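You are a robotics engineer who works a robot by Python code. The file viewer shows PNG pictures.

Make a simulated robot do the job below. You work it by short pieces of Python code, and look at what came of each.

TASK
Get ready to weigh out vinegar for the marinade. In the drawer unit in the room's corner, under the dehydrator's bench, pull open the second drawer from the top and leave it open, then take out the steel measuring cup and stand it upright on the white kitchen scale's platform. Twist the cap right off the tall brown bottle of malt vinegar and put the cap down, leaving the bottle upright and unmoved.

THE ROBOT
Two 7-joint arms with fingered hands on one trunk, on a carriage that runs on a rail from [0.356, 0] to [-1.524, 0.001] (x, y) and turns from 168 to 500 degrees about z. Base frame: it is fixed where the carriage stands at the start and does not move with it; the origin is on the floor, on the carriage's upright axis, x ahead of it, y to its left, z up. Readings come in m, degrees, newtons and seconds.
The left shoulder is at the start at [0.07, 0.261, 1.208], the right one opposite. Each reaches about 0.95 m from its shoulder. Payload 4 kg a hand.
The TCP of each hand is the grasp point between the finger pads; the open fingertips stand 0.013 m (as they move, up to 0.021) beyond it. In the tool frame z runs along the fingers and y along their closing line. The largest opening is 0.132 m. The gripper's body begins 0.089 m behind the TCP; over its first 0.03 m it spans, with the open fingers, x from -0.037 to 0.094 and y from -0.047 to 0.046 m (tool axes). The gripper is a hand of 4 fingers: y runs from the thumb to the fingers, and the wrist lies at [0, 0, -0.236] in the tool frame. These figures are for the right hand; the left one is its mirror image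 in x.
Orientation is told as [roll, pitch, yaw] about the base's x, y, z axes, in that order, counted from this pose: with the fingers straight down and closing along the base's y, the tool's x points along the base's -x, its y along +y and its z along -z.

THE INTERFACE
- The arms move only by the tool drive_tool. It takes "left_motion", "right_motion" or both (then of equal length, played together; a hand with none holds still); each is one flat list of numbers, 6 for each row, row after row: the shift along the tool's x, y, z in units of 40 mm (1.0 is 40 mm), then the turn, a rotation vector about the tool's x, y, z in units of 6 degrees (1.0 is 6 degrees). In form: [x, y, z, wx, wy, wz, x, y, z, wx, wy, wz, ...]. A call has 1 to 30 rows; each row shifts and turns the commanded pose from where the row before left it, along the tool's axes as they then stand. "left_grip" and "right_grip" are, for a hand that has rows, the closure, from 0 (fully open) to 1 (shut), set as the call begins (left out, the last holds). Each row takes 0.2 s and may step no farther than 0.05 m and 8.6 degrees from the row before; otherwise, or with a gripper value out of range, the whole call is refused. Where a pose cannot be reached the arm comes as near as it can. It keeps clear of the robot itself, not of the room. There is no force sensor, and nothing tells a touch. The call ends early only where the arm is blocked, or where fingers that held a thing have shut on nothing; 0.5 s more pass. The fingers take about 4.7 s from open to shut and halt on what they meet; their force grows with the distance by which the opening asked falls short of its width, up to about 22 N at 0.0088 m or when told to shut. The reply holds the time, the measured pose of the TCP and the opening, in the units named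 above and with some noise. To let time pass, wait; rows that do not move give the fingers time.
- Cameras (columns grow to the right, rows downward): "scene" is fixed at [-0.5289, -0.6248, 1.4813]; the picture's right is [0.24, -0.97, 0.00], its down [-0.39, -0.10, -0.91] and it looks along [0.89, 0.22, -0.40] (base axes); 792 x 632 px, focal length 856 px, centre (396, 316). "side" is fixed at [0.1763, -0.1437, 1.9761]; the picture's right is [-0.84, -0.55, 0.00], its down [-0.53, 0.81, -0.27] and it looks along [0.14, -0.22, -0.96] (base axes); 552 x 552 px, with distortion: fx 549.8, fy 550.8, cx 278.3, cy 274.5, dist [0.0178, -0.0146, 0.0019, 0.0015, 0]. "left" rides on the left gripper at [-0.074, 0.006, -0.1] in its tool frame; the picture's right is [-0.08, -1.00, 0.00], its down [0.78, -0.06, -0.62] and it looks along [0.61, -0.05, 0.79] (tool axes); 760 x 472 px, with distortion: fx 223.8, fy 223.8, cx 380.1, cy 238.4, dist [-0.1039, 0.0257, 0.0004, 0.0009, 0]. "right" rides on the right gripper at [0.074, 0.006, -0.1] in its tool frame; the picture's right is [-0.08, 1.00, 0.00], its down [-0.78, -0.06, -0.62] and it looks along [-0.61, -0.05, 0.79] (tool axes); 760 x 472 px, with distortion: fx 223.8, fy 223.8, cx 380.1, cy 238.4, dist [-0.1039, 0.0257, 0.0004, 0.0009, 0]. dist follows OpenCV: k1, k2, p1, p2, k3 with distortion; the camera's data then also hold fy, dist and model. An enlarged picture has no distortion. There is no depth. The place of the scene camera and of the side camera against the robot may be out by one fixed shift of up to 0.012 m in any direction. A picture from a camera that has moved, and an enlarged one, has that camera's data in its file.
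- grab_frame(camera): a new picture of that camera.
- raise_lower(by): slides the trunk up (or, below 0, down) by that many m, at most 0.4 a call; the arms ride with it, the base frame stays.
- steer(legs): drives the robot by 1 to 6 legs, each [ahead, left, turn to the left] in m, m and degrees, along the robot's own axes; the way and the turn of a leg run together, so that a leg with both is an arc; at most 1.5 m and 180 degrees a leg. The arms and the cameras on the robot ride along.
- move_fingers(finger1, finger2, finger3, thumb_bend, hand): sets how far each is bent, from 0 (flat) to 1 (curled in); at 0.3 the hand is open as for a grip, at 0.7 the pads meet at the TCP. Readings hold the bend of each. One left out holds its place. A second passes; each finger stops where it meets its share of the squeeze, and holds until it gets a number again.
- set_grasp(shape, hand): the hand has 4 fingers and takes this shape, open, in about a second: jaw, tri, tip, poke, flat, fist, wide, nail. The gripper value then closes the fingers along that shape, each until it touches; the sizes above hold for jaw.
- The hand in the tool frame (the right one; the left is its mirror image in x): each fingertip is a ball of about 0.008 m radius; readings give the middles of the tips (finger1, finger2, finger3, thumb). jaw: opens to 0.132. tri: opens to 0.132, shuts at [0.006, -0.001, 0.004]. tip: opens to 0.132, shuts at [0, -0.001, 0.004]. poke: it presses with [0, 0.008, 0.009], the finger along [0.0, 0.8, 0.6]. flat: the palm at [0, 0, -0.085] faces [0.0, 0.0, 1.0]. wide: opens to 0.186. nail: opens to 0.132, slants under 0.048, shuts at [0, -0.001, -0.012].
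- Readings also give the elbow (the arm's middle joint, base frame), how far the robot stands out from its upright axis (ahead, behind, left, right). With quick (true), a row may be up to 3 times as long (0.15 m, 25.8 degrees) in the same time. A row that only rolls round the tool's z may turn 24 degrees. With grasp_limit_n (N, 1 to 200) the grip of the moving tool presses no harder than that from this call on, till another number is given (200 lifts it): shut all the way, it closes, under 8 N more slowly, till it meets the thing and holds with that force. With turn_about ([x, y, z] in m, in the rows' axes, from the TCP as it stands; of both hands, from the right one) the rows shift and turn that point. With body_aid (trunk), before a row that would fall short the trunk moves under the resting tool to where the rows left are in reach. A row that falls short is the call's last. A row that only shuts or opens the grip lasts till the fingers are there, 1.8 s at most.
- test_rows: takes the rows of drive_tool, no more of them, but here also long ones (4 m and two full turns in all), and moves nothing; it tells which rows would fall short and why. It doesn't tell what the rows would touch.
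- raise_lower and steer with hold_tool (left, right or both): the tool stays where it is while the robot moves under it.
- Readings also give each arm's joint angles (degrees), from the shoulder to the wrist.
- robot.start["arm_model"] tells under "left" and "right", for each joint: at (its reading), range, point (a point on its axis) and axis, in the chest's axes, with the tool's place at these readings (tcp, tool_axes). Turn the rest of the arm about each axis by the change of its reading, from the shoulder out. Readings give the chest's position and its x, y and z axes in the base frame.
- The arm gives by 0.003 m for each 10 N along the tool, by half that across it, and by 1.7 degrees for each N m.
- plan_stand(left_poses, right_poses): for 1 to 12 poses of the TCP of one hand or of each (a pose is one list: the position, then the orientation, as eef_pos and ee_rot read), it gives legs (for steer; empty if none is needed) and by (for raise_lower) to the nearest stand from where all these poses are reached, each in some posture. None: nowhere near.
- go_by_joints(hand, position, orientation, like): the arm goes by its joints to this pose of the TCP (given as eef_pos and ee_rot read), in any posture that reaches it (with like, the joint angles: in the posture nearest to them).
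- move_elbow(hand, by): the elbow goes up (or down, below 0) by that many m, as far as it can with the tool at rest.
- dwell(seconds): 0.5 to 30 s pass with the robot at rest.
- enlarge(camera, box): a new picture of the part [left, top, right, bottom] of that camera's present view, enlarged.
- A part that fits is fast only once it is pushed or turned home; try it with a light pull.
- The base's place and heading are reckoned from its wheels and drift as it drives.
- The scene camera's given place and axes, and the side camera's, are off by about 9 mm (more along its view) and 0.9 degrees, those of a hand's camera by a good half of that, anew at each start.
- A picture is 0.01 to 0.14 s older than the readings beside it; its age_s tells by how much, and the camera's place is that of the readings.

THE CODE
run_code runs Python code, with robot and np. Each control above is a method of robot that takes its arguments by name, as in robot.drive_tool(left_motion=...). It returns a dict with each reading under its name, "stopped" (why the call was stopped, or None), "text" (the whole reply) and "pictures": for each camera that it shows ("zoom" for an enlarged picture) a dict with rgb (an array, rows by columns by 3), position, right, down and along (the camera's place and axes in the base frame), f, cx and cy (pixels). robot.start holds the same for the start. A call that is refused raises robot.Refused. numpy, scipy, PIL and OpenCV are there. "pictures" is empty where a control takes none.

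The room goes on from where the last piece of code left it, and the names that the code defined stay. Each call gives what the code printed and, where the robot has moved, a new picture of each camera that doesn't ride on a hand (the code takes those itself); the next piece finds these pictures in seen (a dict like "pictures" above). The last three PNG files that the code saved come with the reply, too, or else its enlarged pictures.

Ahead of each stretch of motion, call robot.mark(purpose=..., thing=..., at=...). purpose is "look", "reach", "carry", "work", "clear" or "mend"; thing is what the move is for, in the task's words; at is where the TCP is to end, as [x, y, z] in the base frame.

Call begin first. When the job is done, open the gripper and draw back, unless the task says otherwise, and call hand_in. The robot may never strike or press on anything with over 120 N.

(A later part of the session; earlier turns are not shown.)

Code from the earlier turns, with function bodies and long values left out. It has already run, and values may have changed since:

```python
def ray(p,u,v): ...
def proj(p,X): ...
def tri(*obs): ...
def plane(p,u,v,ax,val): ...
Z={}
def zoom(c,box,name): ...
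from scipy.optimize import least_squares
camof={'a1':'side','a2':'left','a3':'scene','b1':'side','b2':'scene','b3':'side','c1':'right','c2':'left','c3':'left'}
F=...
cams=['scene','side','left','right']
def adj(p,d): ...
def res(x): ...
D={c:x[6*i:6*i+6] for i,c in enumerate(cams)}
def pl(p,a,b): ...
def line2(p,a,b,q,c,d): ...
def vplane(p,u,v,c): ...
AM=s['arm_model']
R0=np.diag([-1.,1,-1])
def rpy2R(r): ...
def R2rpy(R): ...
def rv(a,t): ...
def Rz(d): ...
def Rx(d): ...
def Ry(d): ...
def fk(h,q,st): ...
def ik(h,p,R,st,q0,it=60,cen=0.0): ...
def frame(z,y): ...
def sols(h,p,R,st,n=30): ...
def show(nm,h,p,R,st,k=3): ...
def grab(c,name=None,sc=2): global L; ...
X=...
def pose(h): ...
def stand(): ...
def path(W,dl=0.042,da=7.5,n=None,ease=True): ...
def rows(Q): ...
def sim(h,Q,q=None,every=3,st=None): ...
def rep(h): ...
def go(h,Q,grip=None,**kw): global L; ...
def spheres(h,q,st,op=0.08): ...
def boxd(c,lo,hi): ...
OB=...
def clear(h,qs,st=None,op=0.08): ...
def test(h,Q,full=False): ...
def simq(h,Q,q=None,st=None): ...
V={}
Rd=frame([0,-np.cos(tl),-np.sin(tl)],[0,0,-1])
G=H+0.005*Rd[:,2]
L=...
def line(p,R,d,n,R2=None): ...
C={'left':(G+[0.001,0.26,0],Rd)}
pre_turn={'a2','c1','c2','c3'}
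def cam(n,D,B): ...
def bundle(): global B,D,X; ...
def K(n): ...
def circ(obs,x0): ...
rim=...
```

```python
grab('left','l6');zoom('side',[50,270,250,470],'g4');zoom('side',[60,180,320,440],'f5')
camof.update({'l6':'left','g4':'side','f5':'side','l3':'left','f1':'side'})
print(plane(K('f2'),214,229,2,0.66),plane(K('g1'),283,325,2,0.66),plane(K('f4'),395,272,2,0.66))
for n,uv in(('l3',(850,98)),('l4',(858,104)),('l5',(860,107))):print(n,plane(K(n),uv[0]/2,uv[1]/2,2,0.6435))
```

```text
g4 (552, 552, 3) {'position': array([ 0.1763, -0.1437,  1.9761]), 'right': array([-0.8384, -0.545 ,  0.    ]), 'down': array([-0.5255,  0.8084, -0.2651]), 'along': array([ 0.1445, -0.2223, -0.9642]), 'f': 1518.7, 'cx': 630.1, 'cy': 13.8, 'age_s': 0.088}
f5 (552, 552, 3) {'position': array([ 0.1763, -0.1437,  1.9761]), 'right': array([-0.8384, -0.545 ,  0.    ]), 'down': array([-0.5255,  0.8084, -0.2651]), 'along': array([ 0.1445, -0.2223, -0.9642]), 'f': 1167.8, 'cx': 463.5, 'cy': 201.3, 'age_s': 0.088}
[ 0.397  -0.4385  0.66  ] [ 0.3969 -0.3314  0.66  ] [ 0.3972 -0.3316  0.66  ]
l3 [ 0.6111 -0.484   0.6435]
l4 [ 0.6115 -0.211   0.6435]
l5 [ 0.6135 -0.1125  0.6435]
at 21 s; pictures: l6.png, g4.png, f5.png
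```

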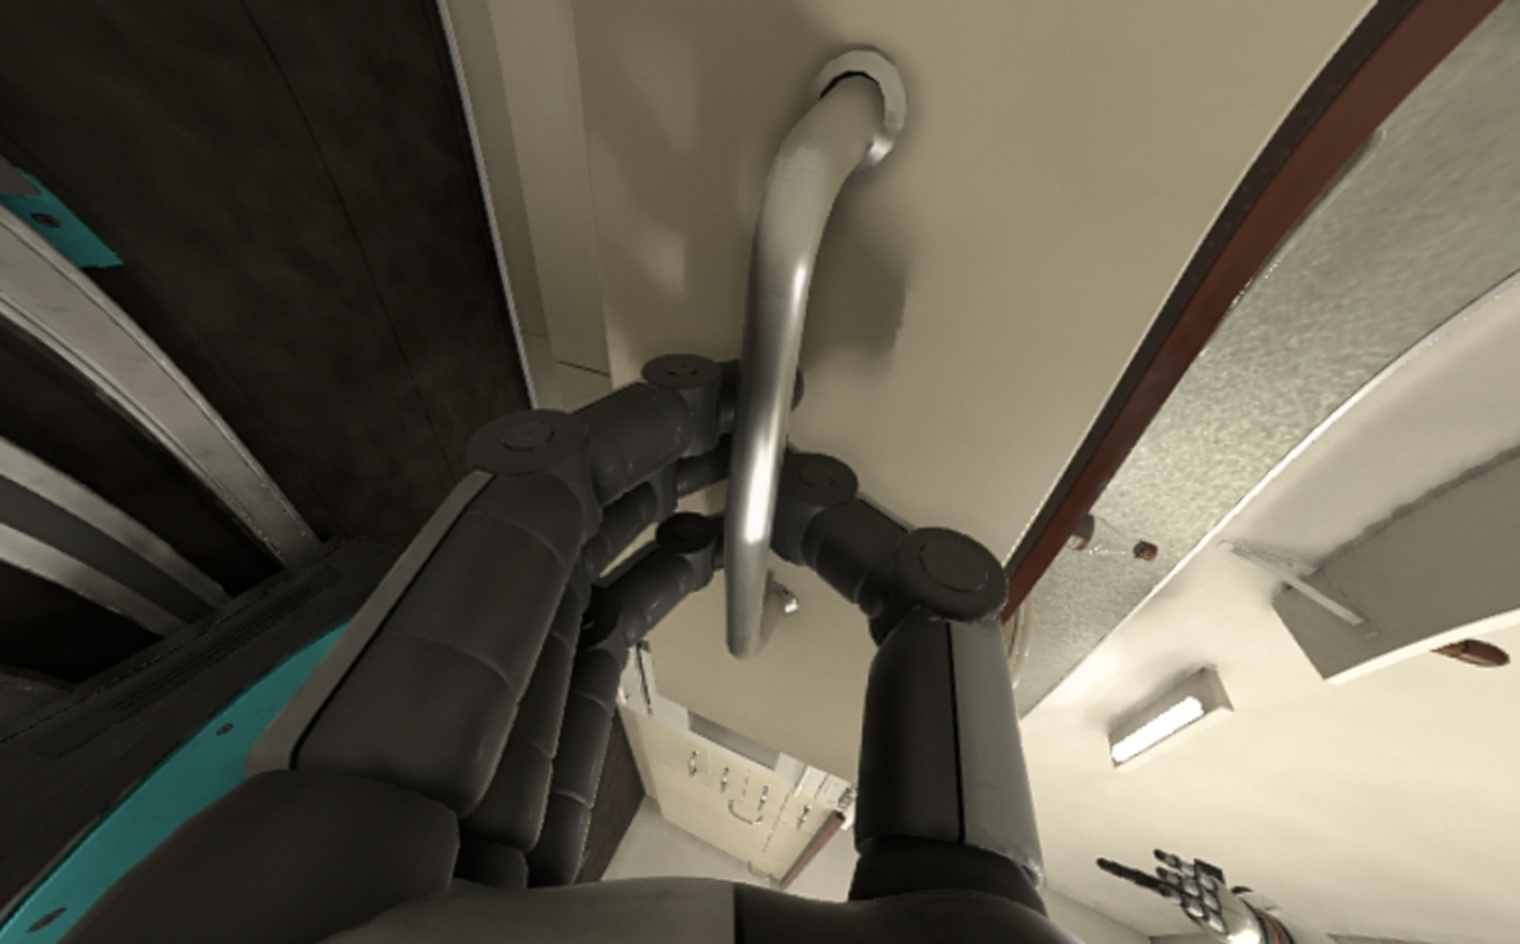

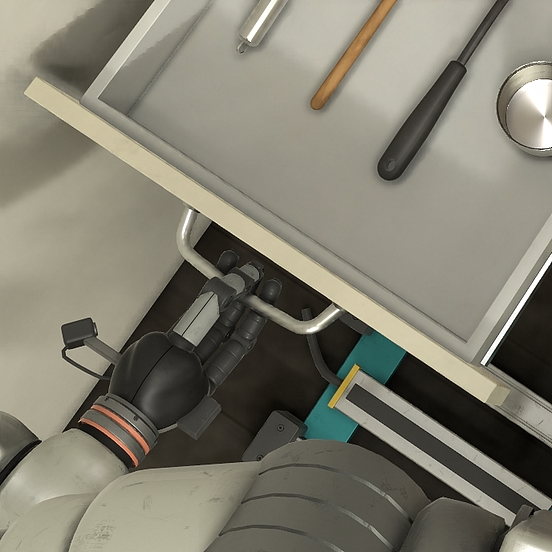

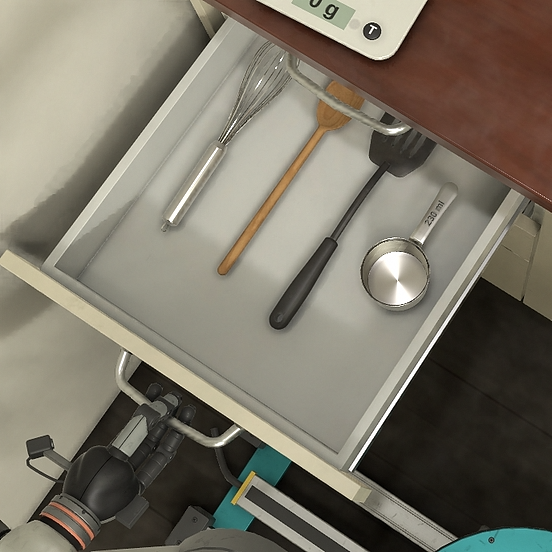

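```python
pc,Rc=C['left'];print(pc,fk('left',L['left_joint angles'],stand())[0])
for t,uv in(([-0.0227,-0.008,0],(227,259)),([0.0227,-0.008,0],(271,288))):
    w=pc+Rc@t;print(w,plane(K('g4'),*uv,2,w[2]))
print('front',plane(K('g4'),24,94,2,0.714),plane(K('g4'),486,402,2,0.714))
g=K('g1')
print('handle',[plane(g,*uv,2,0.662) for uv in[(326,222),(362,243),(416,80),(465,96),(446,65)]])
print('wall',plane(g,315,551,2,0.682),plane(g,551,190,2,0.682))
print('spat',plane(g,117,245,2,0.615),plane(g,0,437,2,0.615),plane(g,268,15,2,0.615))
Rcup=rpy2R([0,0,-32]);cup=np.array([0.397,-0.335,0.66])
for ry in (10,20,30):
    Q=path([(pc,Rc),(pc-0.05*Rc[:,2],Rc),([0.51,-0.035,0.765],Ry(ry*0.7)@rpy2R([-48,0,-5])),([0.46,-0.17,0.80],Ry(ry)@rpy2R([-20,0,-18])),(cup+[0,0,0.085],Rcup)])
    qs,E=simq('left',Q);V[ry]=Q
    print(ry,len(Q),round(E,4),'min',qs.min(0).round(0),'max',qs.max(0).round(0),'end',qs[-1].round(0),'maxstep',abs(np.diff(qs,axis=0)).max().round(0))
    test('left',Q)
OB['front']=([0.29,-0.13,0.57],[0.77,-0.105,0.716]);OB['h2']=([0.44,-0.11,0.635],[0.62,-0.063,0.65])
print(clear('left',simq('left',V[20])[0][2:],op=0.05))
```

```text
[ 0.529  -0.0751  0.6401] [ 0.5298 -0.0758  0.6385]
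[ 0.5517 -0.0781  0.6475] [ 0.5546 -0.0727  0.6475]
[ 0.5063 -0.0781  0.6475] [ 0.5075 -0.0732  0.6475]
front [ 0.7654 -0.095   0.714 ] [ 0.2905 -0.0968  0.714 ]
handle [array([ 0.4053, -0.3756,  0.662 ]), array([ 0.3884, -0.3761,  0.662 ]), array([ 0.4071, -0.4448,  0.662 ]), array([ 0.3867, -0.4498,  0.662 ]), array([ 0.4003, -0.4567,  0.662 ])]
wall [ 0.3336 -0.2609  0.682 ] [ 0.3337 -0.4309  0.682 ]
spat [ 0.4815 -0.3291  0.615 ] [ 0.4764 -0.2367  0.615 ] [ 0.484  -0.4461  0.615 ]
10 15 0.0184 min [ -66.   62.  -55.   75. -130.  -68. -117.] max [-43. 147.   5. 129.  45. -12.   3.] end [ -66.  147.    5.  129.   45.  -24. -117.] maxstep 49.0
left hand would fall short: row 14 (row 14: joint 1, 2 at its end (1 is at the shoulder); short by 0.02 m and 3.0 degrees; another posture of the arm reaches the last pose; with body_aid the robot looks for a place from which the rows are in reach)
20 16 0.028 min [ -66.   62.  -54.   75. -130.  -67.    0.] max [-46. 147.  11. 120. -84.  22.  32.] end [-66. 147.  11. 110. -84.  22.  12.] maxstep 18.0
left hand would fall short: row 14, 15 (row 14: joint 1, 2 at its end (1 is at the shoulder); short by 0.007 m and 1.0 degrees; another posture of the arm reaches the last pose; with body_aid the robot looks for a place from which the rows are in reach)
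30 18 0.028 min [ -66.   62.  -54.   75. -148.  -67.    1.] max [-44. 147.  11. 121. -78.  22.  82.] end [-66. 147.  11. 110. -84.  22.  12.] maxstep 79.0
left hand would fall short: row 14, 15, 16, 17 (row 14: joint 2 at its end (1 is at the shoulder); short by 0.005 m and 1.0 degrees; another posture of the arm reaches the last pose; with body_aid the robot looks for a place from which the rows are in reach)
{'bench': (0.042, 'cam', 13), 'unit': (0.039, 'cam', 13), 'scale': (0.056, 'cam', 13), 'wall': (0.073, 'upper', 4), 'bottle': (0.331, 'fore', 13), 'dehyd': (0.402, 'fore', 13), 'front': (0.036, 'tip', 6), 'h2': (0.04, 'tip', 1)}
at 21 s; pictures: scene, side
```

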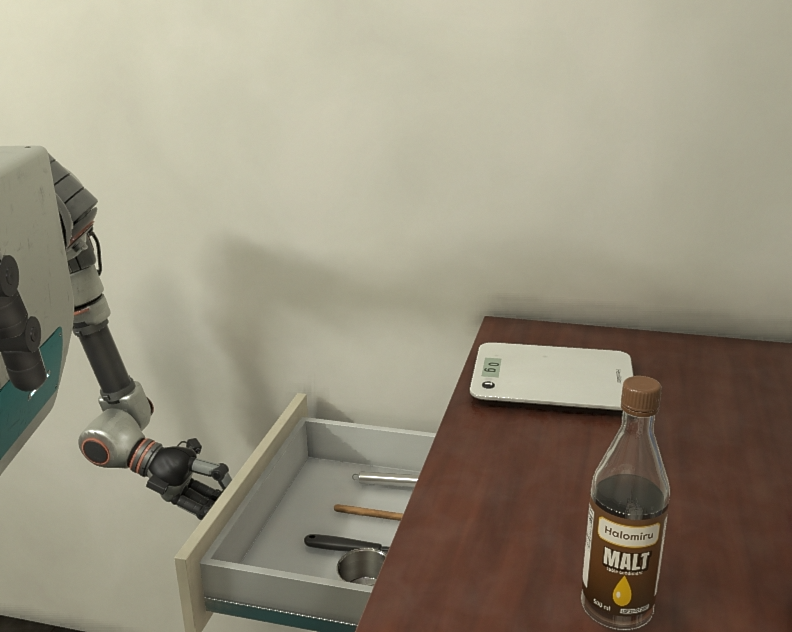

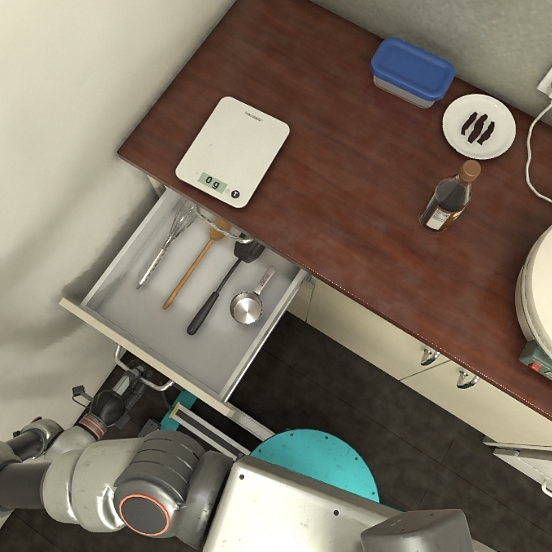

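```python
V={}
for t1,t2,xm,ry in ((-68,-62,0.46,0),(-72,-60,0.46,10),(-75,-70,0.44,10),(-68,-55,0.43,0),(-75,-65,0.42,10),(-80,-72,0.45,15)):
    Q=path([(pc,Rc),(pc+[0,0.05,0.005],Rc),([0.51,-0.045,0.785],rpy2R([t1,0,0])),([xm,-0.28,0.775],Ry(ry)@rpy2R([t2,0,-8])),(cup+[0,0,0.06],Rcup)])
    qs,E=simq('left',Q);V[t1,t2]=Q
    print(t1,t2,xm,ry,len(Q),round(E,4),'min',qs.min(0).round(0),'max',qs.max(0).round(0),'end',qs[-1].round(0),'maxstep',abs(np.diff(qs,axis=0)).max().round(0))
    test('left',Q)
show('cup','left',cup,Rcup,stand(),6)
```

```text
-68 -62 0.46 0 22 0.0001 min [ -61.   60.  -78.   74. -130.  -81. -159.] max [ 39.  92. -28. 132.  50. -22.   3.] end [  39.   60.  -78.  125.   50.  -78. -159.] maxstep 32.0
every row is in reach
-72 -60 0.46 10 22 0.0001 min [ -61.   60.  -82.   74. -130.  -83. -158.] max [ 42.  92. -28. 131.  51. -13.   3.] end [  42.   60.  -82.  125.   51.  -77. -158.] maxstep 47.0
every row is in reach
-75 -70 0.44 10 23 0.0001 min [ -60.   61.  -86.   74. -130.  -84. -156.] max [ 46.  86. -28. 132.  51. -16.   3.] end [  46.   61.  -86.  125.   51.  -75. -156.] maxstep 37.0
every row is in reach
-68 -55 0.43 0 21 0.0001 min [ -62.   59.  -76.   74. -130.  -82. -159.] max [ 38.  93. -28. 134.  50. -27.   3.] end [  38.   59.  -76.  125.   50.  -79. -159.] maxstep 27.0
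every row is in reach
-75 -65 0.42 10 23 0.0001 min [ -60.   60.  -85.   74. -130.  -84. -157.] max [ 45.  87. -28. 132.  51. -18.   3.] end [  45.   60.  -85.  125.   51.  -75. -157.] maxstep 32.0
every row is in reach
-80 -72 0.45 15 24 0.0001 min [ -59.   61.  -91.   73. -130.  -85. -155.] max [ 50.  84. -28. 131.  52. -11.   3.] end [  50.   61.  -91.  125.   52.  -73. -155.] maxstep 44.0
every row is in reach
cup 20
    33 [  20.   49.  -45.   99. -131.   81.  -10.] elbow [ 0.56 -0.05  0.97]
    25 [  65.   55. -119.  117.   49.  -57. -147.] elbow [ 0.6  -0.14  1.09]
    15 [  81.   47. -132.   96. -106.   43.   14.] elbow [ 0.58 -0.21  1.14]
    7 [  81.   49. -140.  117.   49.  -46. -137.] elbow [ 0.59 -0.19  1.14]
    3 [  4. -20.  36. 112. 161. 103. -86.] elbow [ 0.17 -0.08  0.85]
    2 [  4. -21.  37. 112. 160. 102. -87.] elbow [ 0.17 -0.08  0.85]
at 21 s; pictures: scene, side
```

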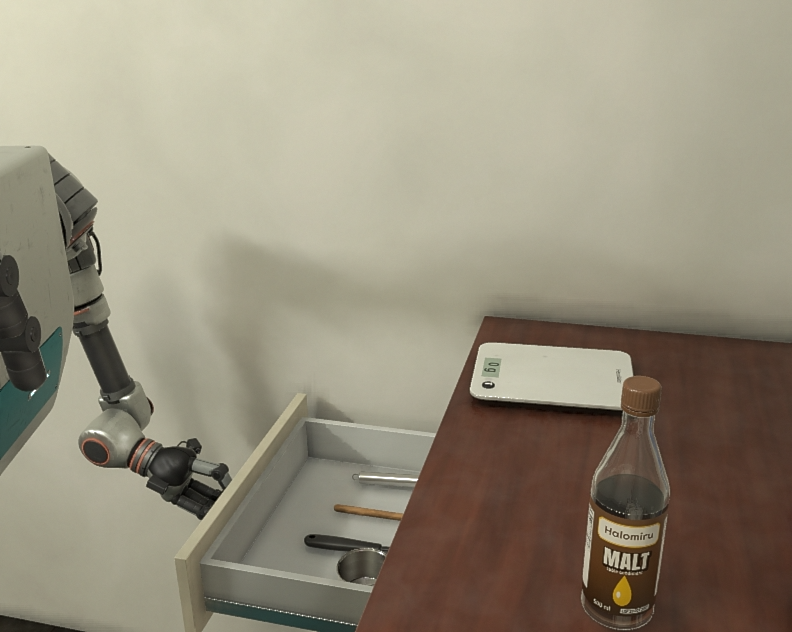

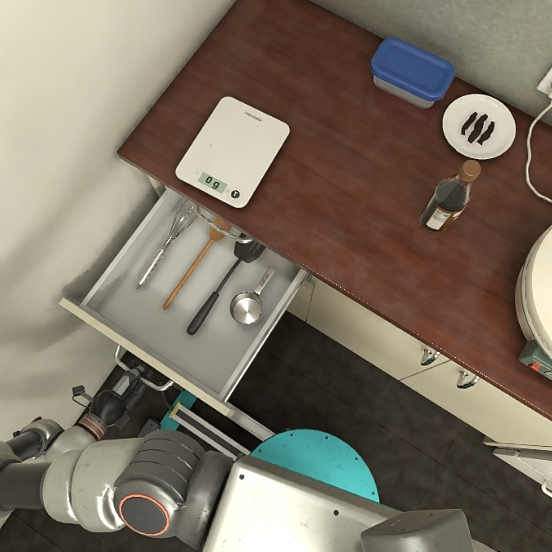

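```python
V={}
SC=np.array([0.566,-0.575,0.916]);BT=np.array([0.129,-0.662])
def Rhold(az,t): return Rz(az)@Ry(-(90-t))@R0
for t1,y1,t2,y2,xm in ((-72,-15,-58,-40,0.42),(-75,-20,-60,-45,0.41),(-75,-10,-65,-45,0.41),(-75,-20,-55,-35,0.42),(-78,-15,-62,-35,0.42)):
    Q=path([(pc,Rc),(pc+[0,0.05,0.005],Rc),([0.49,-0.05,0.785],rpy2R([t1,0,y1])),([xm,-0.28,0.765],rpy2R([t2,0,y2])),(cup+[0,0,0.06],Rcup)])
    qs,E=simq('left',Q);V[t1,y1,t2]=Q
    print(t1,y1,t2,y2,len(Q),round(E,4),'min',qs.min(0).round(0),'max',qs.max(0).round(0),'end',qs[-1].round(0),'maxstep',abs(np.diff(qs,axis=0)).max().round(0),{k:v for k,v in clear('left',qs[2:],op=0.055).items() if v[0]<0.08})
    nxt=[(cup+[0,0.03,0.15],Rcup),([0.45,-0.3,1.0],Rcup),(SC+[0,0,0.06],rpy2R([0,0,-70])),([0.33,-0.6,1.05],Rhold(-130,50)),(np.append(BT,0.98),Rhold(-140,20))]
    nxt=[(np.array(a),b) for a,b in nxt]
    test('left',Q+nxt)
sim('left',path([Q[-1]]+nxt),simq('left',V[-75,-20,-60])[0][-1])
```

```text
-72 -15 -58 -40 21 0.0125 min [ -55.   56. -147.   73. -164.  -79.  -12.] max [  96.   94.  -28.  116. -104.   57.   45.] end [  78.   56. -117.  105. -108.   57.   11.] maxstep 103.0 {'bench': (0.042, 'cam', 18), 'unit': (0.03, 'cam', 18), 'scale': (0.069, 'cam', 18), 'wall': (0.072, 'upper', 11), 'front': (-0.001, 'tip', 6), 'h2': (0.034, 'tip', 1)}
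left hand would fall short: row 12, 13, 14, 15, 16, 17, 18, 19, 20, 21, 22, 23, 24, 25 (row 12: joint 5 at its end (1 is at the shoulder); short by 0.02 m and 5.0 degrees; another posture of the arm reaches the last pose; with body_aid the robot looks for a place from which the rows are in reach)
-75 -20 -60 -45 22 0.0106 min [ -52.   55. -147.   72. -164.  -79.  -70.] max [ 96.  93. -28. 115. -58.  56.  45.] end [  80.   55. -120.  104. -107.   56.   11.] maxstep 115.0 {'bench': (0.042, 'cam', 19), 'unit': (0.03, 'cam', 19), 'scale': (0.069, 'cam', 19), 'wall': (0.072, 'upper', 11), 'front': (-0.001, 'tip', 6), 'h2': (0.032, 'tip', 2)}
left hand would fall short: row 14, 15, 16, 17, 18, 19, 20, 21, 22, 23, 24, 25, 26 (row 14: joint 3, 5 at its end (1 is at the shoulder); short by 0.008 m and 6.0 degrees; another posture of the arm reaches the last pose; with body_aid the robot looks for a place from which the rows are in reach)
-75 -10 -65 -45 22 0.0181 min [ -56.   55. -147.   73. -164.  -81.  -26.] max [ 96.  91. -28. 114. -89.  54.  46.] end [  82.   55. -122.  104. -107.   54.   11.] maxstep 70.0 {'bench': (0.042, 'cam', 19), 'unit': (0.03, 'cam', 19), 'scale': (0.069, 'cam', 19), 'wall': (0.072, 'upper', 11), 'front': (-0.002, 'tip', 6), 'h2': (0.033, 'tip', 1)}
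left hand would fall short: row 15, 16, 17, 18, 19, 20, 21, 22, 23, 24, 25, 26 (row 15: joint 3, 5 at its end (1 is at the shoulder); short by 0.01 m and 8.0 degrees; another posture of the arm reaches the last pose; with body_aid the robot looks for a place from which the rows are in reach)
-75 -20 -55 -35 21 0.0015 min [ -52.   56. -147.   72. -164.  -79.  -31.] max [ 97.  94. -28. 118. -89.  58.  42.] end [  77.   56. -115.  105. -109.   58.   10.] maxstep 73.0 {'bench': (0.042, 'cam', 18), 'unit': (0.03, 'cam', 18), 'scale': (0.069, 'cam', 18), 'wall': (0.072, 'upper', 11), 'front': (-0.0, 'tip', 6), 'h2': (0.032, 'tip', 2)}
left hand would fall short: row 14, 15, 16, 17 (row 14: joint 3, 5 at its end (1 is at the shoulder); short by 0.012 m and 7.0 degrees; another posture of the arm reaches the last pose; with body_aid the robot looks for a place from which the rows are in reach)
-78 -15 -62 -35 22 0.0002 min [ -53.   54. -147.   72. -164.  -81.  -10.] max [  96.   90.  -28.  118. -106.   53.   43.] end [  83.   54. -124.  104. -106.   53.   12.] maxstep 59.0 {'bench': (0.042, 'cam', 19), 'unit': (0.03, 'cam', 19), 'scale': (0.069, 'cam', 19), 'wall': (0.072, 'upper', 12), 'front': (-0.002, 'tip', 6), 'h2': (0.032, 'tip', 2)}
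every row is in reach
0 [ 0.397 -0.335  0.72 ] [  78.   56. -117.  105. -108.   57.   11.] el [ 0.61 -0.16  1.15] wr [ 0.4  -0.34  0.96] 
3 [ 0.397 -0.305  0.818] [  83.   66. -109.  119. -105.   70.   11.] el [ 0.63 -0.1   1.18] wr [ 0.4  -0.3   1.05] 
6 [ 0.419 -0.301  0.94 ] [ 92.  74. -97. 124. -93.  85.   4.] el [ 0.64 -0.06  1.21] wr [ 0.42 -0.3   1.18] 
9 [ 0.478 -0.335  0.997] [ 94.  75. -91. 112. -88.  93. -17.] el [ 0.64 -0.05  1.22] wr [ 0.48 -0.34  1.23] 
12 [ 0.526 -0.449  0.987] [ 92.  62. -90.  86. -89.  92. -41.] el [ 0.62 -0.13  1.21] wr [ 0.53 -0.45  1.22] 
15 [ 0.564 -0.566  0.977] [ 91.  44. -91.  52. -89.  90. -72.] el [ 0.57 -0.23  1.21] wr [ 0.56 -0.57  1.21] 
18 [ 0.54  -0.584  0.989] [ 90.  49. -87.  61. -88.  81. -86.] el [ 0.58 -0.21  1.21] wr [ 0.55 -0.54  1.22] 
21 [ 0.462 -0.589  1.021] [ 88.  53. -83.  77. -86.  72. -94.] el [ 0.6  -0.19  1.2 ] wr [ 0.51 -0.5   1.24] 
24 [ 0.364 -0.596  1.047] [  84.   52.  -78.   87.  -84.   63. -103.] el [ 0.59 -0.19  1.19] wr [ 0.45 -0.48  1.24] 
27 [ 0.255 -0.618  1.035] [  74.   46.  -74.   91.  -83.   45. -111.] el [ 0.57 -0.21  1.14] wr [ 0.39 -0.49  1.18] 
30 [ 0.147 -0.656  0.989] [  60.   33.  -69.   84.  -80.   28. -128.] el [ 0.51 -0.25  1.05] wr [ 0.31 -0.51  1.08] 
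31 [ 0.129 -0.662  0.98 ] [  57.   30.  -67.   81.  -78.   27. -133.] el [ 0.49 -0.25  1.03] wr [ 0.3  -0.52  1.06]
at 21 s; pictures: scene, side
```

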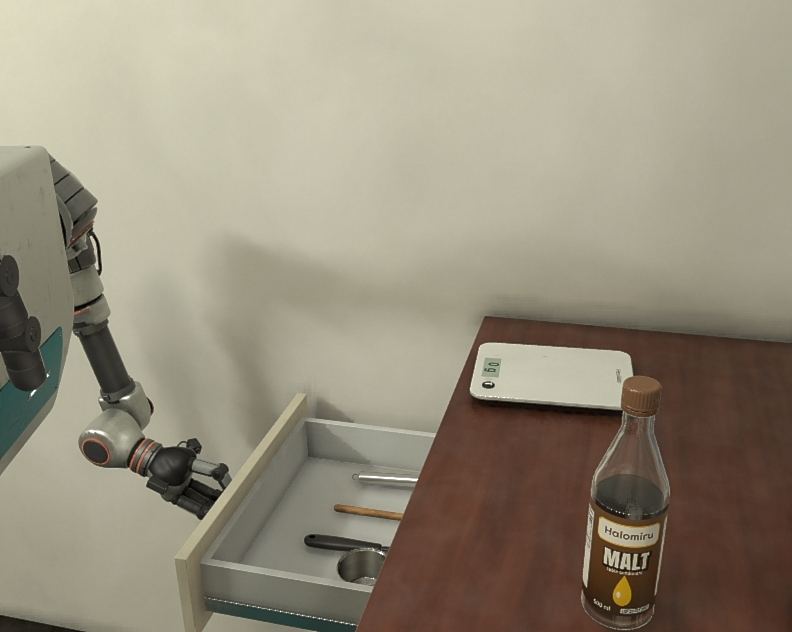

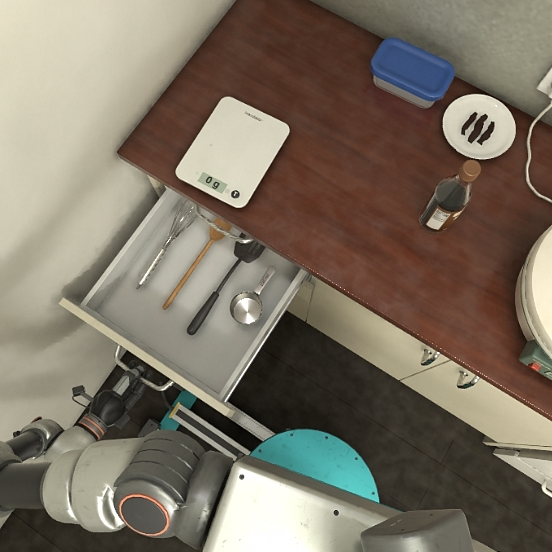

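```python
def simq(h,Q,q=None,st=None,cen=1):
    q=np.array(L[h+'_joint angles']) if q is None else q;st=st or stand();qs=[];E=0
    for p,R in Q:
        q,e=ik(h,p,R,st,q,cen=cen,it=25);qs.append(q);E=max(E,e)
    return np.array(qs),E
rg=np.array(AM['left']['range'])
import time;t0=time.time();rs=np.random.RandomState(1);res_=[]
def mk(v):
    t1,y1,x1,t2,y2,x2,yy,z2=v
    return path([(pc,Rc),(pc+[0,0.055,0.005],Rc),([x1,-0.045,0.81],rpy2R([t1,0,y1])),([x2,yy,z2],rpy2R([t2,0,y2])),(cup+[0,0.005,0.06],Rcup)])
while time.time()-t0<40:
    v=rs.uniform([-95,-30,0.42,-88,-50,0.33,-0.35,0.77],[-70,0,0.53,-55,-10,0.48,-0.26,0.80])
    Q=mk(v);qs,E=simq('left',Q)
    if E>1e-3:continue
    m=min((qs-rg[:,0]).min(),(rg[:,1]-qs).min());ms=abs(np.diff(qs,axis=0)).max()
    res_.append((m-0.3*ms,m,ms,v,qs[-1],len(Q)))
res_.sort(key=lambda a:-a[0]);print(len(res_))
for br in (1,-1):
  for a in [a for a in res_ if a[4][5]*br>0][:5]:
    print(round(a[1]),round(a[2]),a[3].round(2),a[4].round(0),a[5]);test('left',mk(a[3])+nxt)
```

```text
557
7 11 [-92.29 -29.05   0.44 -86.3  -29.59   0.34  -0.31   0.78] [  30.   57.  -54.  107. -123.   82.   -3.] 28
Traceback (most recent call last):
  File "code26", line 20, in <module>
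    print(round(a[1]),round(a[2]),a[3].round(2),a[4].round(0),a[5]);test('left',mk(a[3])+nxt)
                                                                    ~~~~^^^^^^^^^^^^^^^^^^^^^
  File "code12", line 2, in test
    r=robot.test_rows(**{h+'_motion':rows(Q)});t=r['text'];print(t if full else t.split('\n')[0]);return r
Refused: motion must be a list of 6 to 180 entries
at 21 s; pictures: none, as the robot has not moved
```

```python
for br in (1,-1):
  for a in [a for a in res_ if a[4][5]*br>0][:6]:
    print(round(a[1]),round(a[2]),a[3].round(2),a[4].round(0),a[5]);test('left',mk(a[3]))
Q=mk([-90,-28,0.45,-82,-30,0.36,-0.31,0.785]);qs,E=simq('left',Q);print(qs.round(0));print(clear('left',qs[2:],op=0.06));test('left',Q);test('left',Q[::2]+[Q[-1]]+nxt)
```

```text
7 11 [-92.29 -29.05   0.44 -86.3  -29.59   0.34  -0.31   0.78] [  30.   57.  -54.  107. -123.   82.   -3.] 28
every row is in reach
7 14 [-93.89 -26.78   0.44 -64.47 -27.61   0.33  -0.34   0.8 ] [  18.   51.  -37.  107. -129.   90.   -9.] 26
every row is in reach
6 12 [-93.23 -25.42   0.42 -84.24 -23.93   0.39  -0.32   0.79] [  27.   56.  -50.  107. -124.   84.   -4.] 27
every row is in reach
6 12 [-92.65 -25.98   0.46 -77.45 -14.35   0.46  -0.35   0.78] [  28.   56.  -51.  107. -124.   83.   -4.] 27
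every row is in reach
7 15 [-92.25 -27.78   0.46 -66.19 -22.19   0.36  -0.34   0.78] [  15.   49.  -33.  108. -131.   92.  -11.] 26
every row is in reach
6 13 [-93.58 -23.14   0.49 -71.59 -29.24   0.36  -0.3    0.8 ] [  22.   53.  -43.  107. -127.   87.   -6.] 25
every row is in reach
8 36 [-94.5  -29.21   0.42 -79.88 -15.6    0.41  -0.3    0.8 ] [  41.   61.  -80.  126.   50.  -77. -158.] 27
every row is in reach
8 34 [-91.56 -29.67   0.5  -77.44 -10.62   0.36  -0.32   0.79] [  39.   60.  -78.  126.   50.  -78. -158.] 27
every row is in reach
5 25 [-94.92 -16.85   0.43 -70.62 -10.81   0.4   -0.32   0.79] [  36.   60.  -75.  125.   50.  -79. -159.] 26
every row is in reach
8 38 [-92.66 -28.03   0.52 -60.89 -17.2    0.4   -0.31   0.78] [  40.   61.  -80.  126.   50.  -77. -158.] 25
every row is in reach
7 38 [-93.6  -28.04   0.51 -61.76 -12.57   0.34  -0.29   0.79] [  35.   60.  -74.  125.   50.  -80. -160.] 25
every row is in reach
5 31 [-94.84 -20.52   0.45 -72.3  -13.06   0.39  -0.32   0.8 ] [  38.   60.  -78.  126.   50.  -78. -158.] 26
every row is in reach
[[ -49.   61.  -25.   76. -131.  -56.    4.]
 [ -50.   61.  -26.   75. -131.  -59.    4.]
 [ -53.   61.  -28.   72. -132.  -65.    5.]
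 [ -52.   63.  -29.   72. -135.  -71.    7.]
 [ -55.   68.  -29.   76. -135.  -76.    5.]
 [ -58.   73.  -30.   81. -135.  -80.    2.]
 [ -61.   77.  -30.   86. -135.  -84.   -2.]
 [ -59.   80.  -31.   89. -138.  -87.   -3.]
 [ -56.   81.  -32.   93. -139.  -81.   -4.]
 [ -52.   81.  -32.   97. -138.  -74.   -4.]
 [ -47.   80.  -31.  101. -138.  -66.   -3.]
 [ -41.   78.  -31.  103. -139.  -58.   -1.]
 [ -35.   76.  -31.  105. -141.  -50.    2.]
 [ -28.   73.  -32.  106. -143.  -42.    6.]
 [ -20.   70.  -34.  106. -147.  -35.   10.]
 [ -16.   72.  -36.  108. -146.  -26.   11.]
 [ -13.   75.  -37.  112. -144.  -16.   11.]
 [  -7.   77.  -41.  115. -143.   -6.   13.]
 [   5.   78.  -52.  118. -142.    3.   15.]
 [  20.   79.  -65.  119. -135.   12.   12.]
 [  27.   77.  -68.  119. -129.   22.    7.]
 [  30.   75.  -68.  118. -125.   33.    5.]
 [  33.   72.  -68.  117. -123.   44.    4.]
 [  36.   68.  -68.  115. -121.   54.    3.]
 [  38.   65.  -68.  112. -120.   63.    3.]
 [  41.   61.  -70.  108. -119.   72.    2.]
 [  42.   59.  -70.  106. -119.   76.    1.]]
{'bench': (0.046, 'cam', 24), 'unit': (0.035, 'cam', 24), 'scale': (0.073, 'cam', 24), 'wall': (0.084, 'upper', 17), 'bottle': (0.319, 'fore', 24), 'dehyd': (0.383, 'tip', 17), 'front': (0.016, 'tip', 8), 'h2': (0.03, 'tip', 2)}
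every row is in reach
every row is in reach
at 21 s; pictures: scene, side
```

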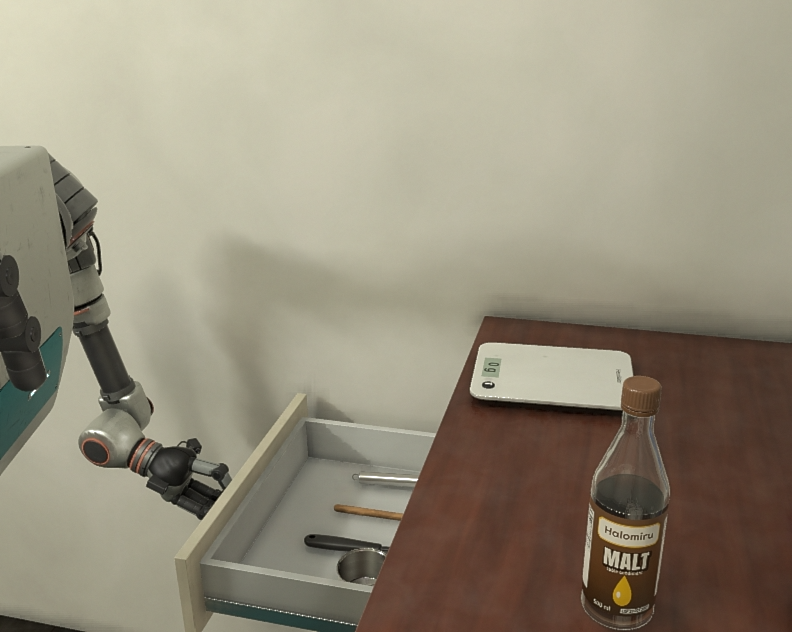

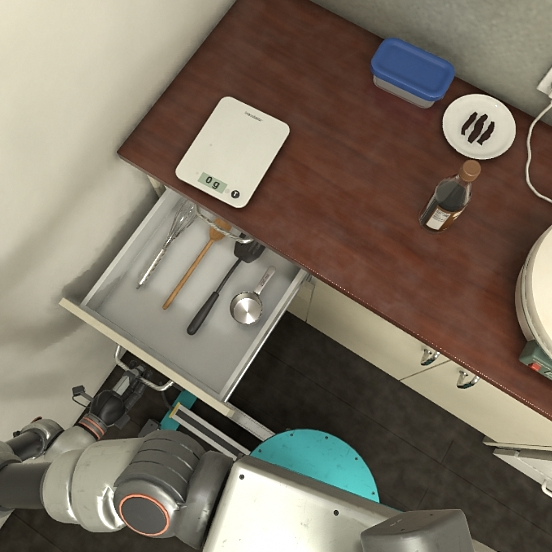

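```python
cup=np.array([0.396,-0.335,0.66])
Q=path([(pc,Rc),(pc+[0,0.06,0.005],Rc),([0.45,-0.04,0.82],rpy2R([-92,0,-28])),([0.365,-0.32,0.795],rpy2R([-76,0,-29])),(cup+[0,0,0.06],Rcup)])
qs,E=simq('left',Q);print(len(Q),E,qs.min(0).round(0),qs[-1].round(0),abs(np.diff(qs,axis=0)).max(),clear('left',qs[2:],op=0.06))
r=test('left',Q)
if 'every row' in r['text']:
    robot.mark(purpose='clear',thing='second drawer from the top',at=(pc+[0,0.06,0.005]).tolist())
    L=robot.drive_tool(left_motion=[0]*6,left_grip=0.68);rep('left')
    assert L['left_gripper_width']>0.035
    robot.mark(purpose='reach',thing='steel measuring cup',at=[0.396,-0.335,0.644])
    go('left',Q,grip=0.26);C['left']=Q[-1]
    grab('left','l7');zoom('left',[250,90,500,330],'h1');zoom('scene',[260,440,460,610],'h2')
    camof.update({'l7':'left','h1':'left','h2':'scene'})
```

```text
27 8.37247488037805e-05 [ -61.   58.  -66.   71. -143.  -89.   -6.] [  40.   58.  -66.  106. -120.   77.    0.] 13.489173549356916 {'bench': (0.042, 'cam', 24), 'unit': (0.03, 'cam', 24), 'scale': (0.069, 'cam', 24), 'wall': (0.084, 'upper', 17), 'bottle': (0.314, 'fore', 24), 'dehyd': (0.383, 'tip', 17), 'front': (0.027, 'tip', 8), 'h2': (0.036, 'tip', 2)}
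every row is in reach
t 21.9 stopped None left [0.5303, -0.0763, 0.6389] [-67.9, 0.0, -0.3] w 0.0418 
 q [-48.9, 60.1, -24.6, 75.3, -132.8, -56.0, 4.8] elbow [0.5496, 0.1897, 1.0563] chest [0.0003, 0.0004, 1.2093] 
 bend [0.57, 0.57, 0.57, 0.57] tips [[-0.0236, 0.0284, 0.005], [0.0, 0.0294, 0.0067], [0.0231, 0.0288, 0.0062], [-0.0003, -0.0305, 0.0039]]
t 27.7 stopped None left [0.3964, -0.3359, 0.7206] [-0.3, 0.1, -31.9] w 0.0958 
 q [41.2, 58.7, -68.6, 105.5, -119.0, 75.8, 0.5] elbow [0.6004, -0.087, 1.0498] chest [0.0002, 0.0004, 1.2088] 
 bend [0.41, 0.4, 0.4, 0.41] tips [[-0.0228, 0.0572, 0.005], [0.0001, 0.0574, 0.0047], [0.0237, 0.0568, 0.0052], [0.0, -0.0597, 0.0038]]
 err [ 0.0004 -0.0009  0.0006] 0.33
h1 (473, 760, 3) {'position': array([ 0.4636, -0.3687,  0.8186]), 'right': array([-0.4628, -0.8865,  0.0043]), 'down': array([-0.6952,  0.3658,  0.6188]), 'along': array([-0.5501,  0.2835, -0.7855]), 'f': 411.8, 'cx': 391.3, 'cy': 295.1, 'age_s': 0.018}
h2 (632, 792, 3) {'position': array([-0.5289, -0.6248,  1.4813]), 'right': array([ 0.2441, -0.9698,  0.    ]), 'down': array([-0.3926, -0.0988, -0.9144]), 'along': array([ 0.8867,  0.2232, -0.4049]), 'f': 3182.1, 'cx': 529.8, 'cy': -461.0, 'age_s': 0.076}
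at 28 s; pictures: scene, side, l7.png, h1.png, h2.png
```

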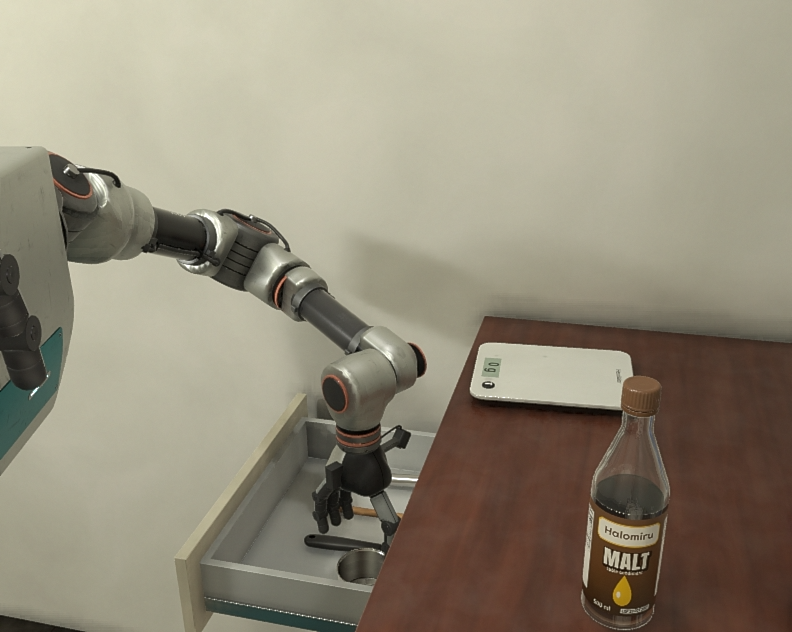

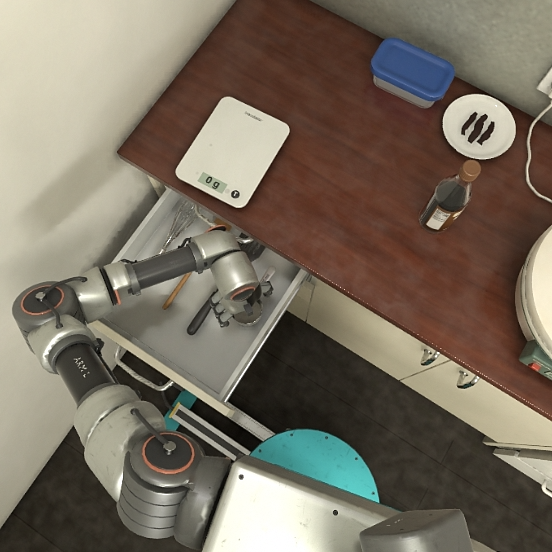

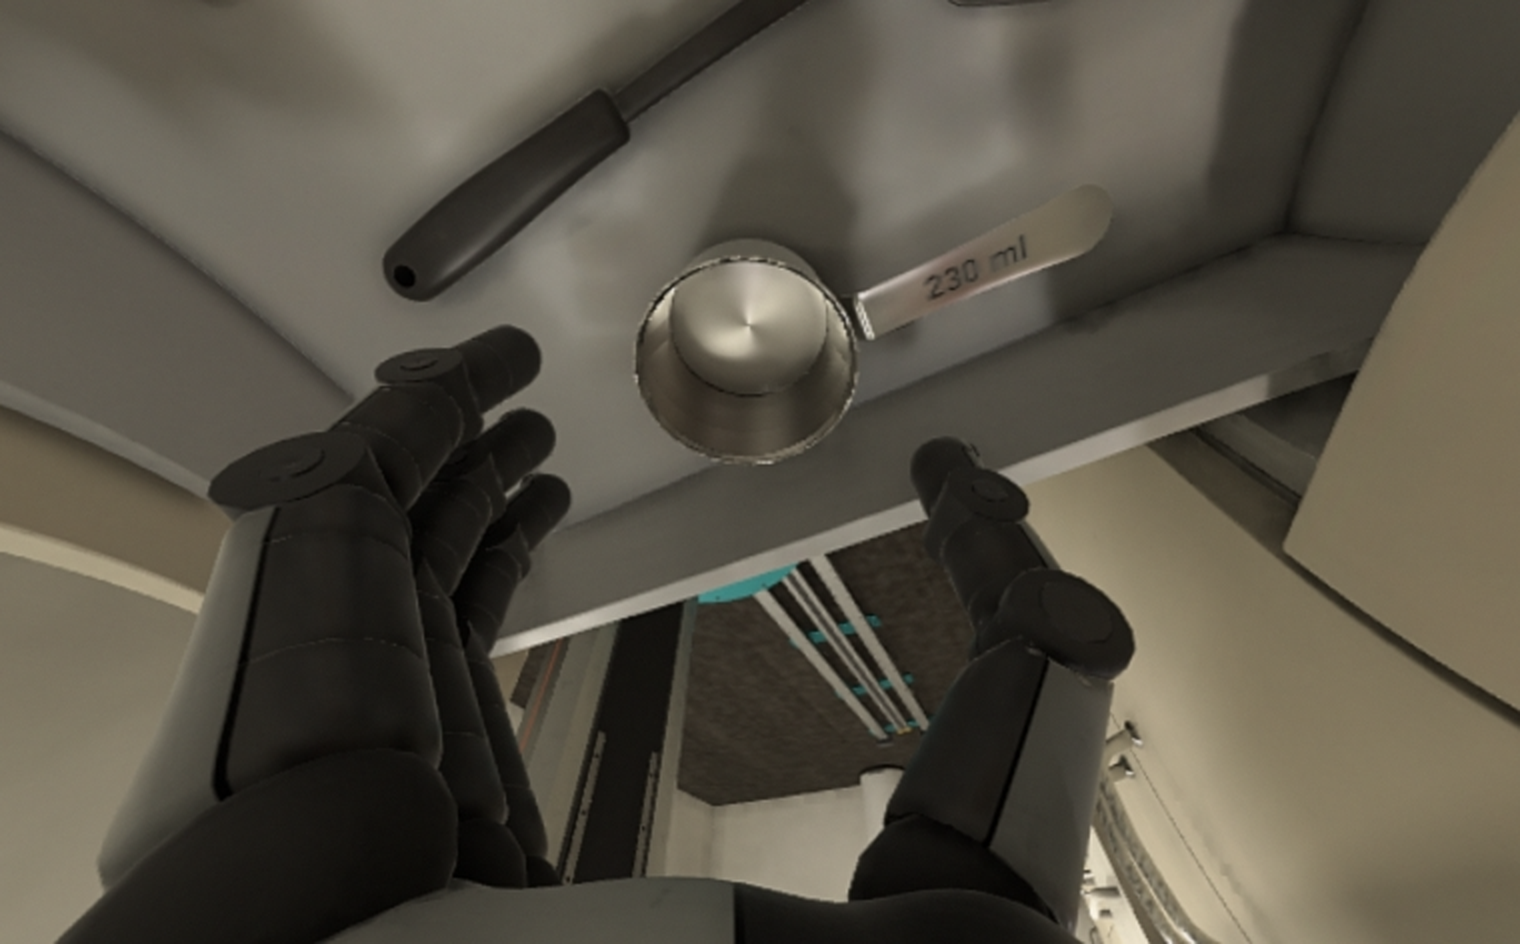

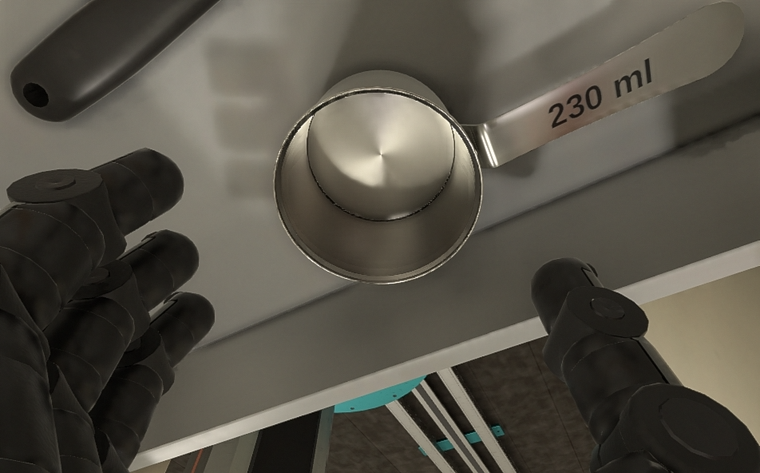

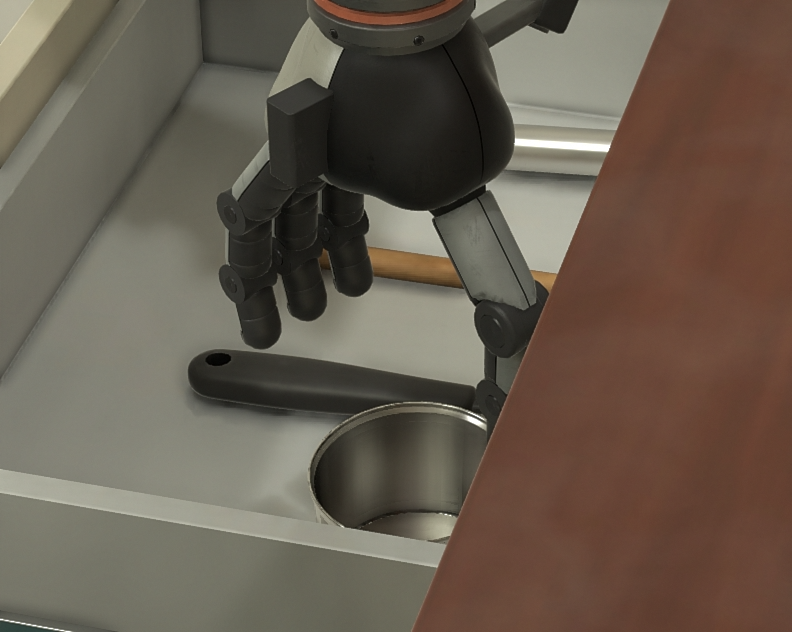

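```python
ph,Rh=pose('left');ph=(ph+C['left'][0])/2
KN=[]
for t,uv in(([0.023,0.057,0.005],(261,328)),([0,0.057,0.005],(306,301)),([-0.023,0.057,0.005],(353,277))):KN.append(('h2',ph+Rh@t,uv,3))
for t,uv in(([0.023,0.057,0.005],(191,315)),([0,0.057,0.005],(171,257)),([-0.023,0.057,0.005],(152,180)),([0,-0.0595,0.004],(561,288))):KN.append(('h1',ph+Rh@t,uv,3))
for t,uv in(([-0.0227,-0.008,0],(227,259)),([0.0227,-0.008,0],(271,288))):KN.append(('g4',pc+Rc@t,uv,2))
for n,w,uv,sg in KN:print(n,proj(K(n),w)[0]-uv)
F['cupc']=[('g1',291,349),('h1',381,155)]
F['hole']=[('g2',124,104),('h1',35,94)]
F['hc1']=[('g1',326,222),('h1',484,125)];F['hc2']=[('g1',362,243),('h1',497,166)]
def bundle():
    global D,B,X
    names=list(F)
    def res(x):
        D={c:x[6*i:6*i+6] for i,c in enumerate(cams)};B=x[24:27];X=x[27:].reshape(-1,3);r=list(B/[0.003,0.003,0.012])
        for c in cams:
            sp,sr=(0.007,0.009) if c in('scene','side') else (0.003,0.005)
            r+=list(D[c][:3]/sp)+list(D[c][3:]/sr)
        cc={n:cam(n,D,B) for n in set([o[0] for k in names for o in F[k]]+[k[0] for k in KN])}
        for k,Xk in zip(names,X):
            for n,u,v in F[k]:
                sg=np.hypot(1.2,0.0008*Z[n]['f']/np.linalg.norm(Xk-cc[n]['position']) if camof[n] in('left','right') else 0)
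                r+=list((proj(cc[n],Xk)[0]-[u,v])/sg)
        for n,w,uv,sg in KN:r+=list((proj(cc[n],w)[0]-uv)/sg)
        return np.array(r)
    x0=np.concatenate([np.zeros(27)]+[tri(*[(Z[n],u,v) for n,u,v in F[k]])[0] for k in names])
    sol=least_squares(res,x0,x_scale=0.01,loss='soft_l1',f_scale=2);x=sol.x
    D={c:x[6*i:6*i+6] for i,c in enumerate(cams)};B=x[24:27];X=dict(zip(names,x[27:].reshape(-1,3)))
    print(sol.cost,D,B)
    for k in names:print(k,X[k].round(4),[np.round(np.linalg.norm(proj(cam(n,D,B),X[k])[0]-[u,v]),1).item() for n,u,v in F[k]])
    print([(n,(proj(K(n),w)[0]-uv).round(1).tolist()) for n,w,uv,sg in KN])
bundle()
rim.append(('h1',[(274,190),(380,87),(483,185),(378,285),(304,119),(453,254),(305,257)]))
cr,_=circ(rim,[0.4,-0.34,0.65,0.04]);print(cr,_)
print('wall',plane(K('h1'),350,388,2,0.68),plane(K('h1'),700,262,2,0.68))
for yaw in(-28,-32):
    R=rpy2R([0,0,yaw]);print(yaw,'thumb tip',cr[:3]+R@[0,-0.0595,0],'knuckle',cr[:3]+R@[0,-0.072,0])
```

```text
h2 [ 15.4642 -10.4658]
h2 [16.09   -9.4724]
h2 [ 13.6571 -10.8756]
h1 [27.1034 13.0041]
h1 [32.9593 14.3719]
h1 [34.104  19.8798]
h1 [26.1285  9.9504]
g4 [ 6.4854 -3.5392]
g4 [ 4.5135 -4.156 ]
40.733295105902215 {'scene': array([ 0.0032, -0.0008,  0.0059,  0.0021, -0.0058,  0.007 ]), 'side': array([ 0.0055, -0.0012,  0.0039,  0.0047, -0.0049,  0.0107]), 'left': array([ 0.0082,  0.0019,  0.0055, -0.0028, -0.0007, -0.0055]), 'right': array([-0.0023,  0.0048,  0.0001,  0.0026, -0.0114,  0.0064])} [-0.005   0.0016  0.001 ]
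T [ 0.501  -0.4876  0.9226] [0.3, 1.3, 1.0, 1.1, 1.5]
d_far_px [ 0.5874 -0.4936  0.9211] [2.4, 0.3, 1.5, 1.4]
d_far_mx [ 0.5269 -0.4983  0.9218] [0.5, 0.3, 0.5, 0.9]
d_near_mx [ 0.5249 -0.4744  0.9216] [1.8, 0.4, 1.8, 0.3]
d_near_px [ 0.5852 -0.4701  0.9211] [0.5, 0.2, 0.3, 0.8]
spot [ 0.6087 -0.5542  0.9211] [0.2, 0.3, 0.3]
corner [ 0.7799 -0.4394  0.9007] [0.8, 1.0, 1.4]
cap [ 0.128  -0.6651  1.1419] [0.7, 0.3]
h4m [ 0.4449 -0.4794  0.3791] [0.8, 0.5, 1.6, 1.1]
h4p [ 0.6073 -0.4782  0.3815] [0.4, 0.4]
h3m [ 0.4439 -0.4785  0.5057] [0.3, 0.5]
h3p [ 0.607  -0.479   0.5043] [0.8, 1.2, 1.2]
hex [ 0.5681 -0.6593  0.9221] [0.1, 0.2, 0.1]
h2p [ 0.6063 -0.4793  0.6509] [0.7, 0.9]
h2m [ 0.4448 -0.4771  0.6505] [0.5, 0.8]
h1m [ 0.4433 -0.4772  0.7961] [1.0, 1.5]
inner_px [ 0.7197 -0.1329  0.6894] [0.4, 0.6]
inner_mx [ 0.335  -0.1309  0.6901] [1.1, 4.6]
front_px [ 0.7583 -0.1058  0.7222] [1.3, 2.9]
floor_px [ 0.7179 -0.1347  0.6148] [0.8, 1.5]
loop [ 0.662  -0.2419  0.6262] [0.0, 0.1]
cupc [ 0.3944 -0.3373  0.6162] [0.4, 1.3]
hole [ 0.4873 -0.2238  0.6292] [0.2, 0.9]
hc1 [ 0.4028 -0.3816  0.6648] [1.0, 4.1]
hc2 [ 0.386  -0.3819  0.6646] [0.4, 1.2]
[('h2', [2.2, -0.7]), ('h2', [3.3, 0.2]), ('h2', [1.4, -1.4]), ('h1', [-1.1, 2.1]), ('h1', [1.3, 0.7]), ('h1', [-2.1, 2.3]), ('h1', [4.7, -1.6]), ('g4', [-0.1, 2.2]), ('g4', [-1.9, 1.6])]
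[ 0.3946 -0.3369  0.6682  0.04  ] 1.28
wall [ 0.316  -0.2779  0.68  ] [ 0.3189 -0.4403  0.68  ]
-28 thumb tip [ 0.3667 -0.3894  0.6682] knuckle [ 0.3608 -0.4005  0.6682]
-32 thumb tip [ 0.3631 -0.3874  0.6682] knuckle [ 0.3564 -0.398   0.6682]
at 28 s; pictures: none, as the robot has not moved
```

```python
Gc=np.array([0.395,-0.3365,0.648]);Rcup=rpy2R([0,0,-33])
robot.mark(purpose='reach',thing='steel measuring cup',at=Gc.tolist())
Q=line(*C['left'],Gc-C['left'][0],5,Rcup);go('left',Q);C['left']=Q[-1]
if not L['stopped'] and abs(L['left_gripper_width']-0.096)<0.004:
    L=robot.drive_tool(left_motion=[0]*6,left_grip=1.0,grasp_limit_n=14);rep('left')
grab('left','l8');zoom('scene',[260,440,460,610],'h3');camof.update({'l8':'left','h3':'scene'})
```

```text
t 29.2 stopped None left [0.395, -0.3362, 0.648] [-0.2, 0.1, -32.9] w 0.0958 
 q [36.9, 53.9, -70.8, 96.3, -123.2, 68.8, -2.8] elbow [0.5804, -0.0932, 1.018] chest [0.0002, 0.0004, 1.2088] 
 bend [0.41, 0.4, 0.4, 0.41] tips [[-0.0228, 0.0572, 0.005], [0.0001, 0.0574, 0.0047], [0.0237, 0.0568, 0.0052], [0.0, -0.0597, 0.0038]]
 err [0.     0.0003 0.    ] 0.25
t 31.9 stopped None left [0.3949, -0.3366, 0.6479] [-0.2, 0.1, -32.9] w 0.0645 
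 q [36.9, 53.8, -70.8, 96.2, -123.2, 68.8, -2.8] elbow [0.5808, -0.095, 1.0198] chest [0.0003, 0.0003, 1.2088] 
 bend [0.54, 0.5, 0.54, 0.48] tips [[-0.0226, 0.0344, 0.005], [0.0005, 0.0408, 0.0051], [0.0238, 0.0338, 0.0052], [-0.0004, -0.0474, 0.0028]]
h3 (632, 792, 3) {'position': array([-0.5289, -0.6248,  1.4813]), 'right': array([ 0.2441, -0.9698,  0.    ]), 'down': array([-0.3926, -0.0988, -0.9144]), 'along': array([ 0.8867,  0.2232, -0.4049]), 'f': 3182.1, 'cx': 529.8, 'cy': -461.0, 'age_s': 0.09}
at 32 s; pictures: scene, side, l8.png, h3.png
```

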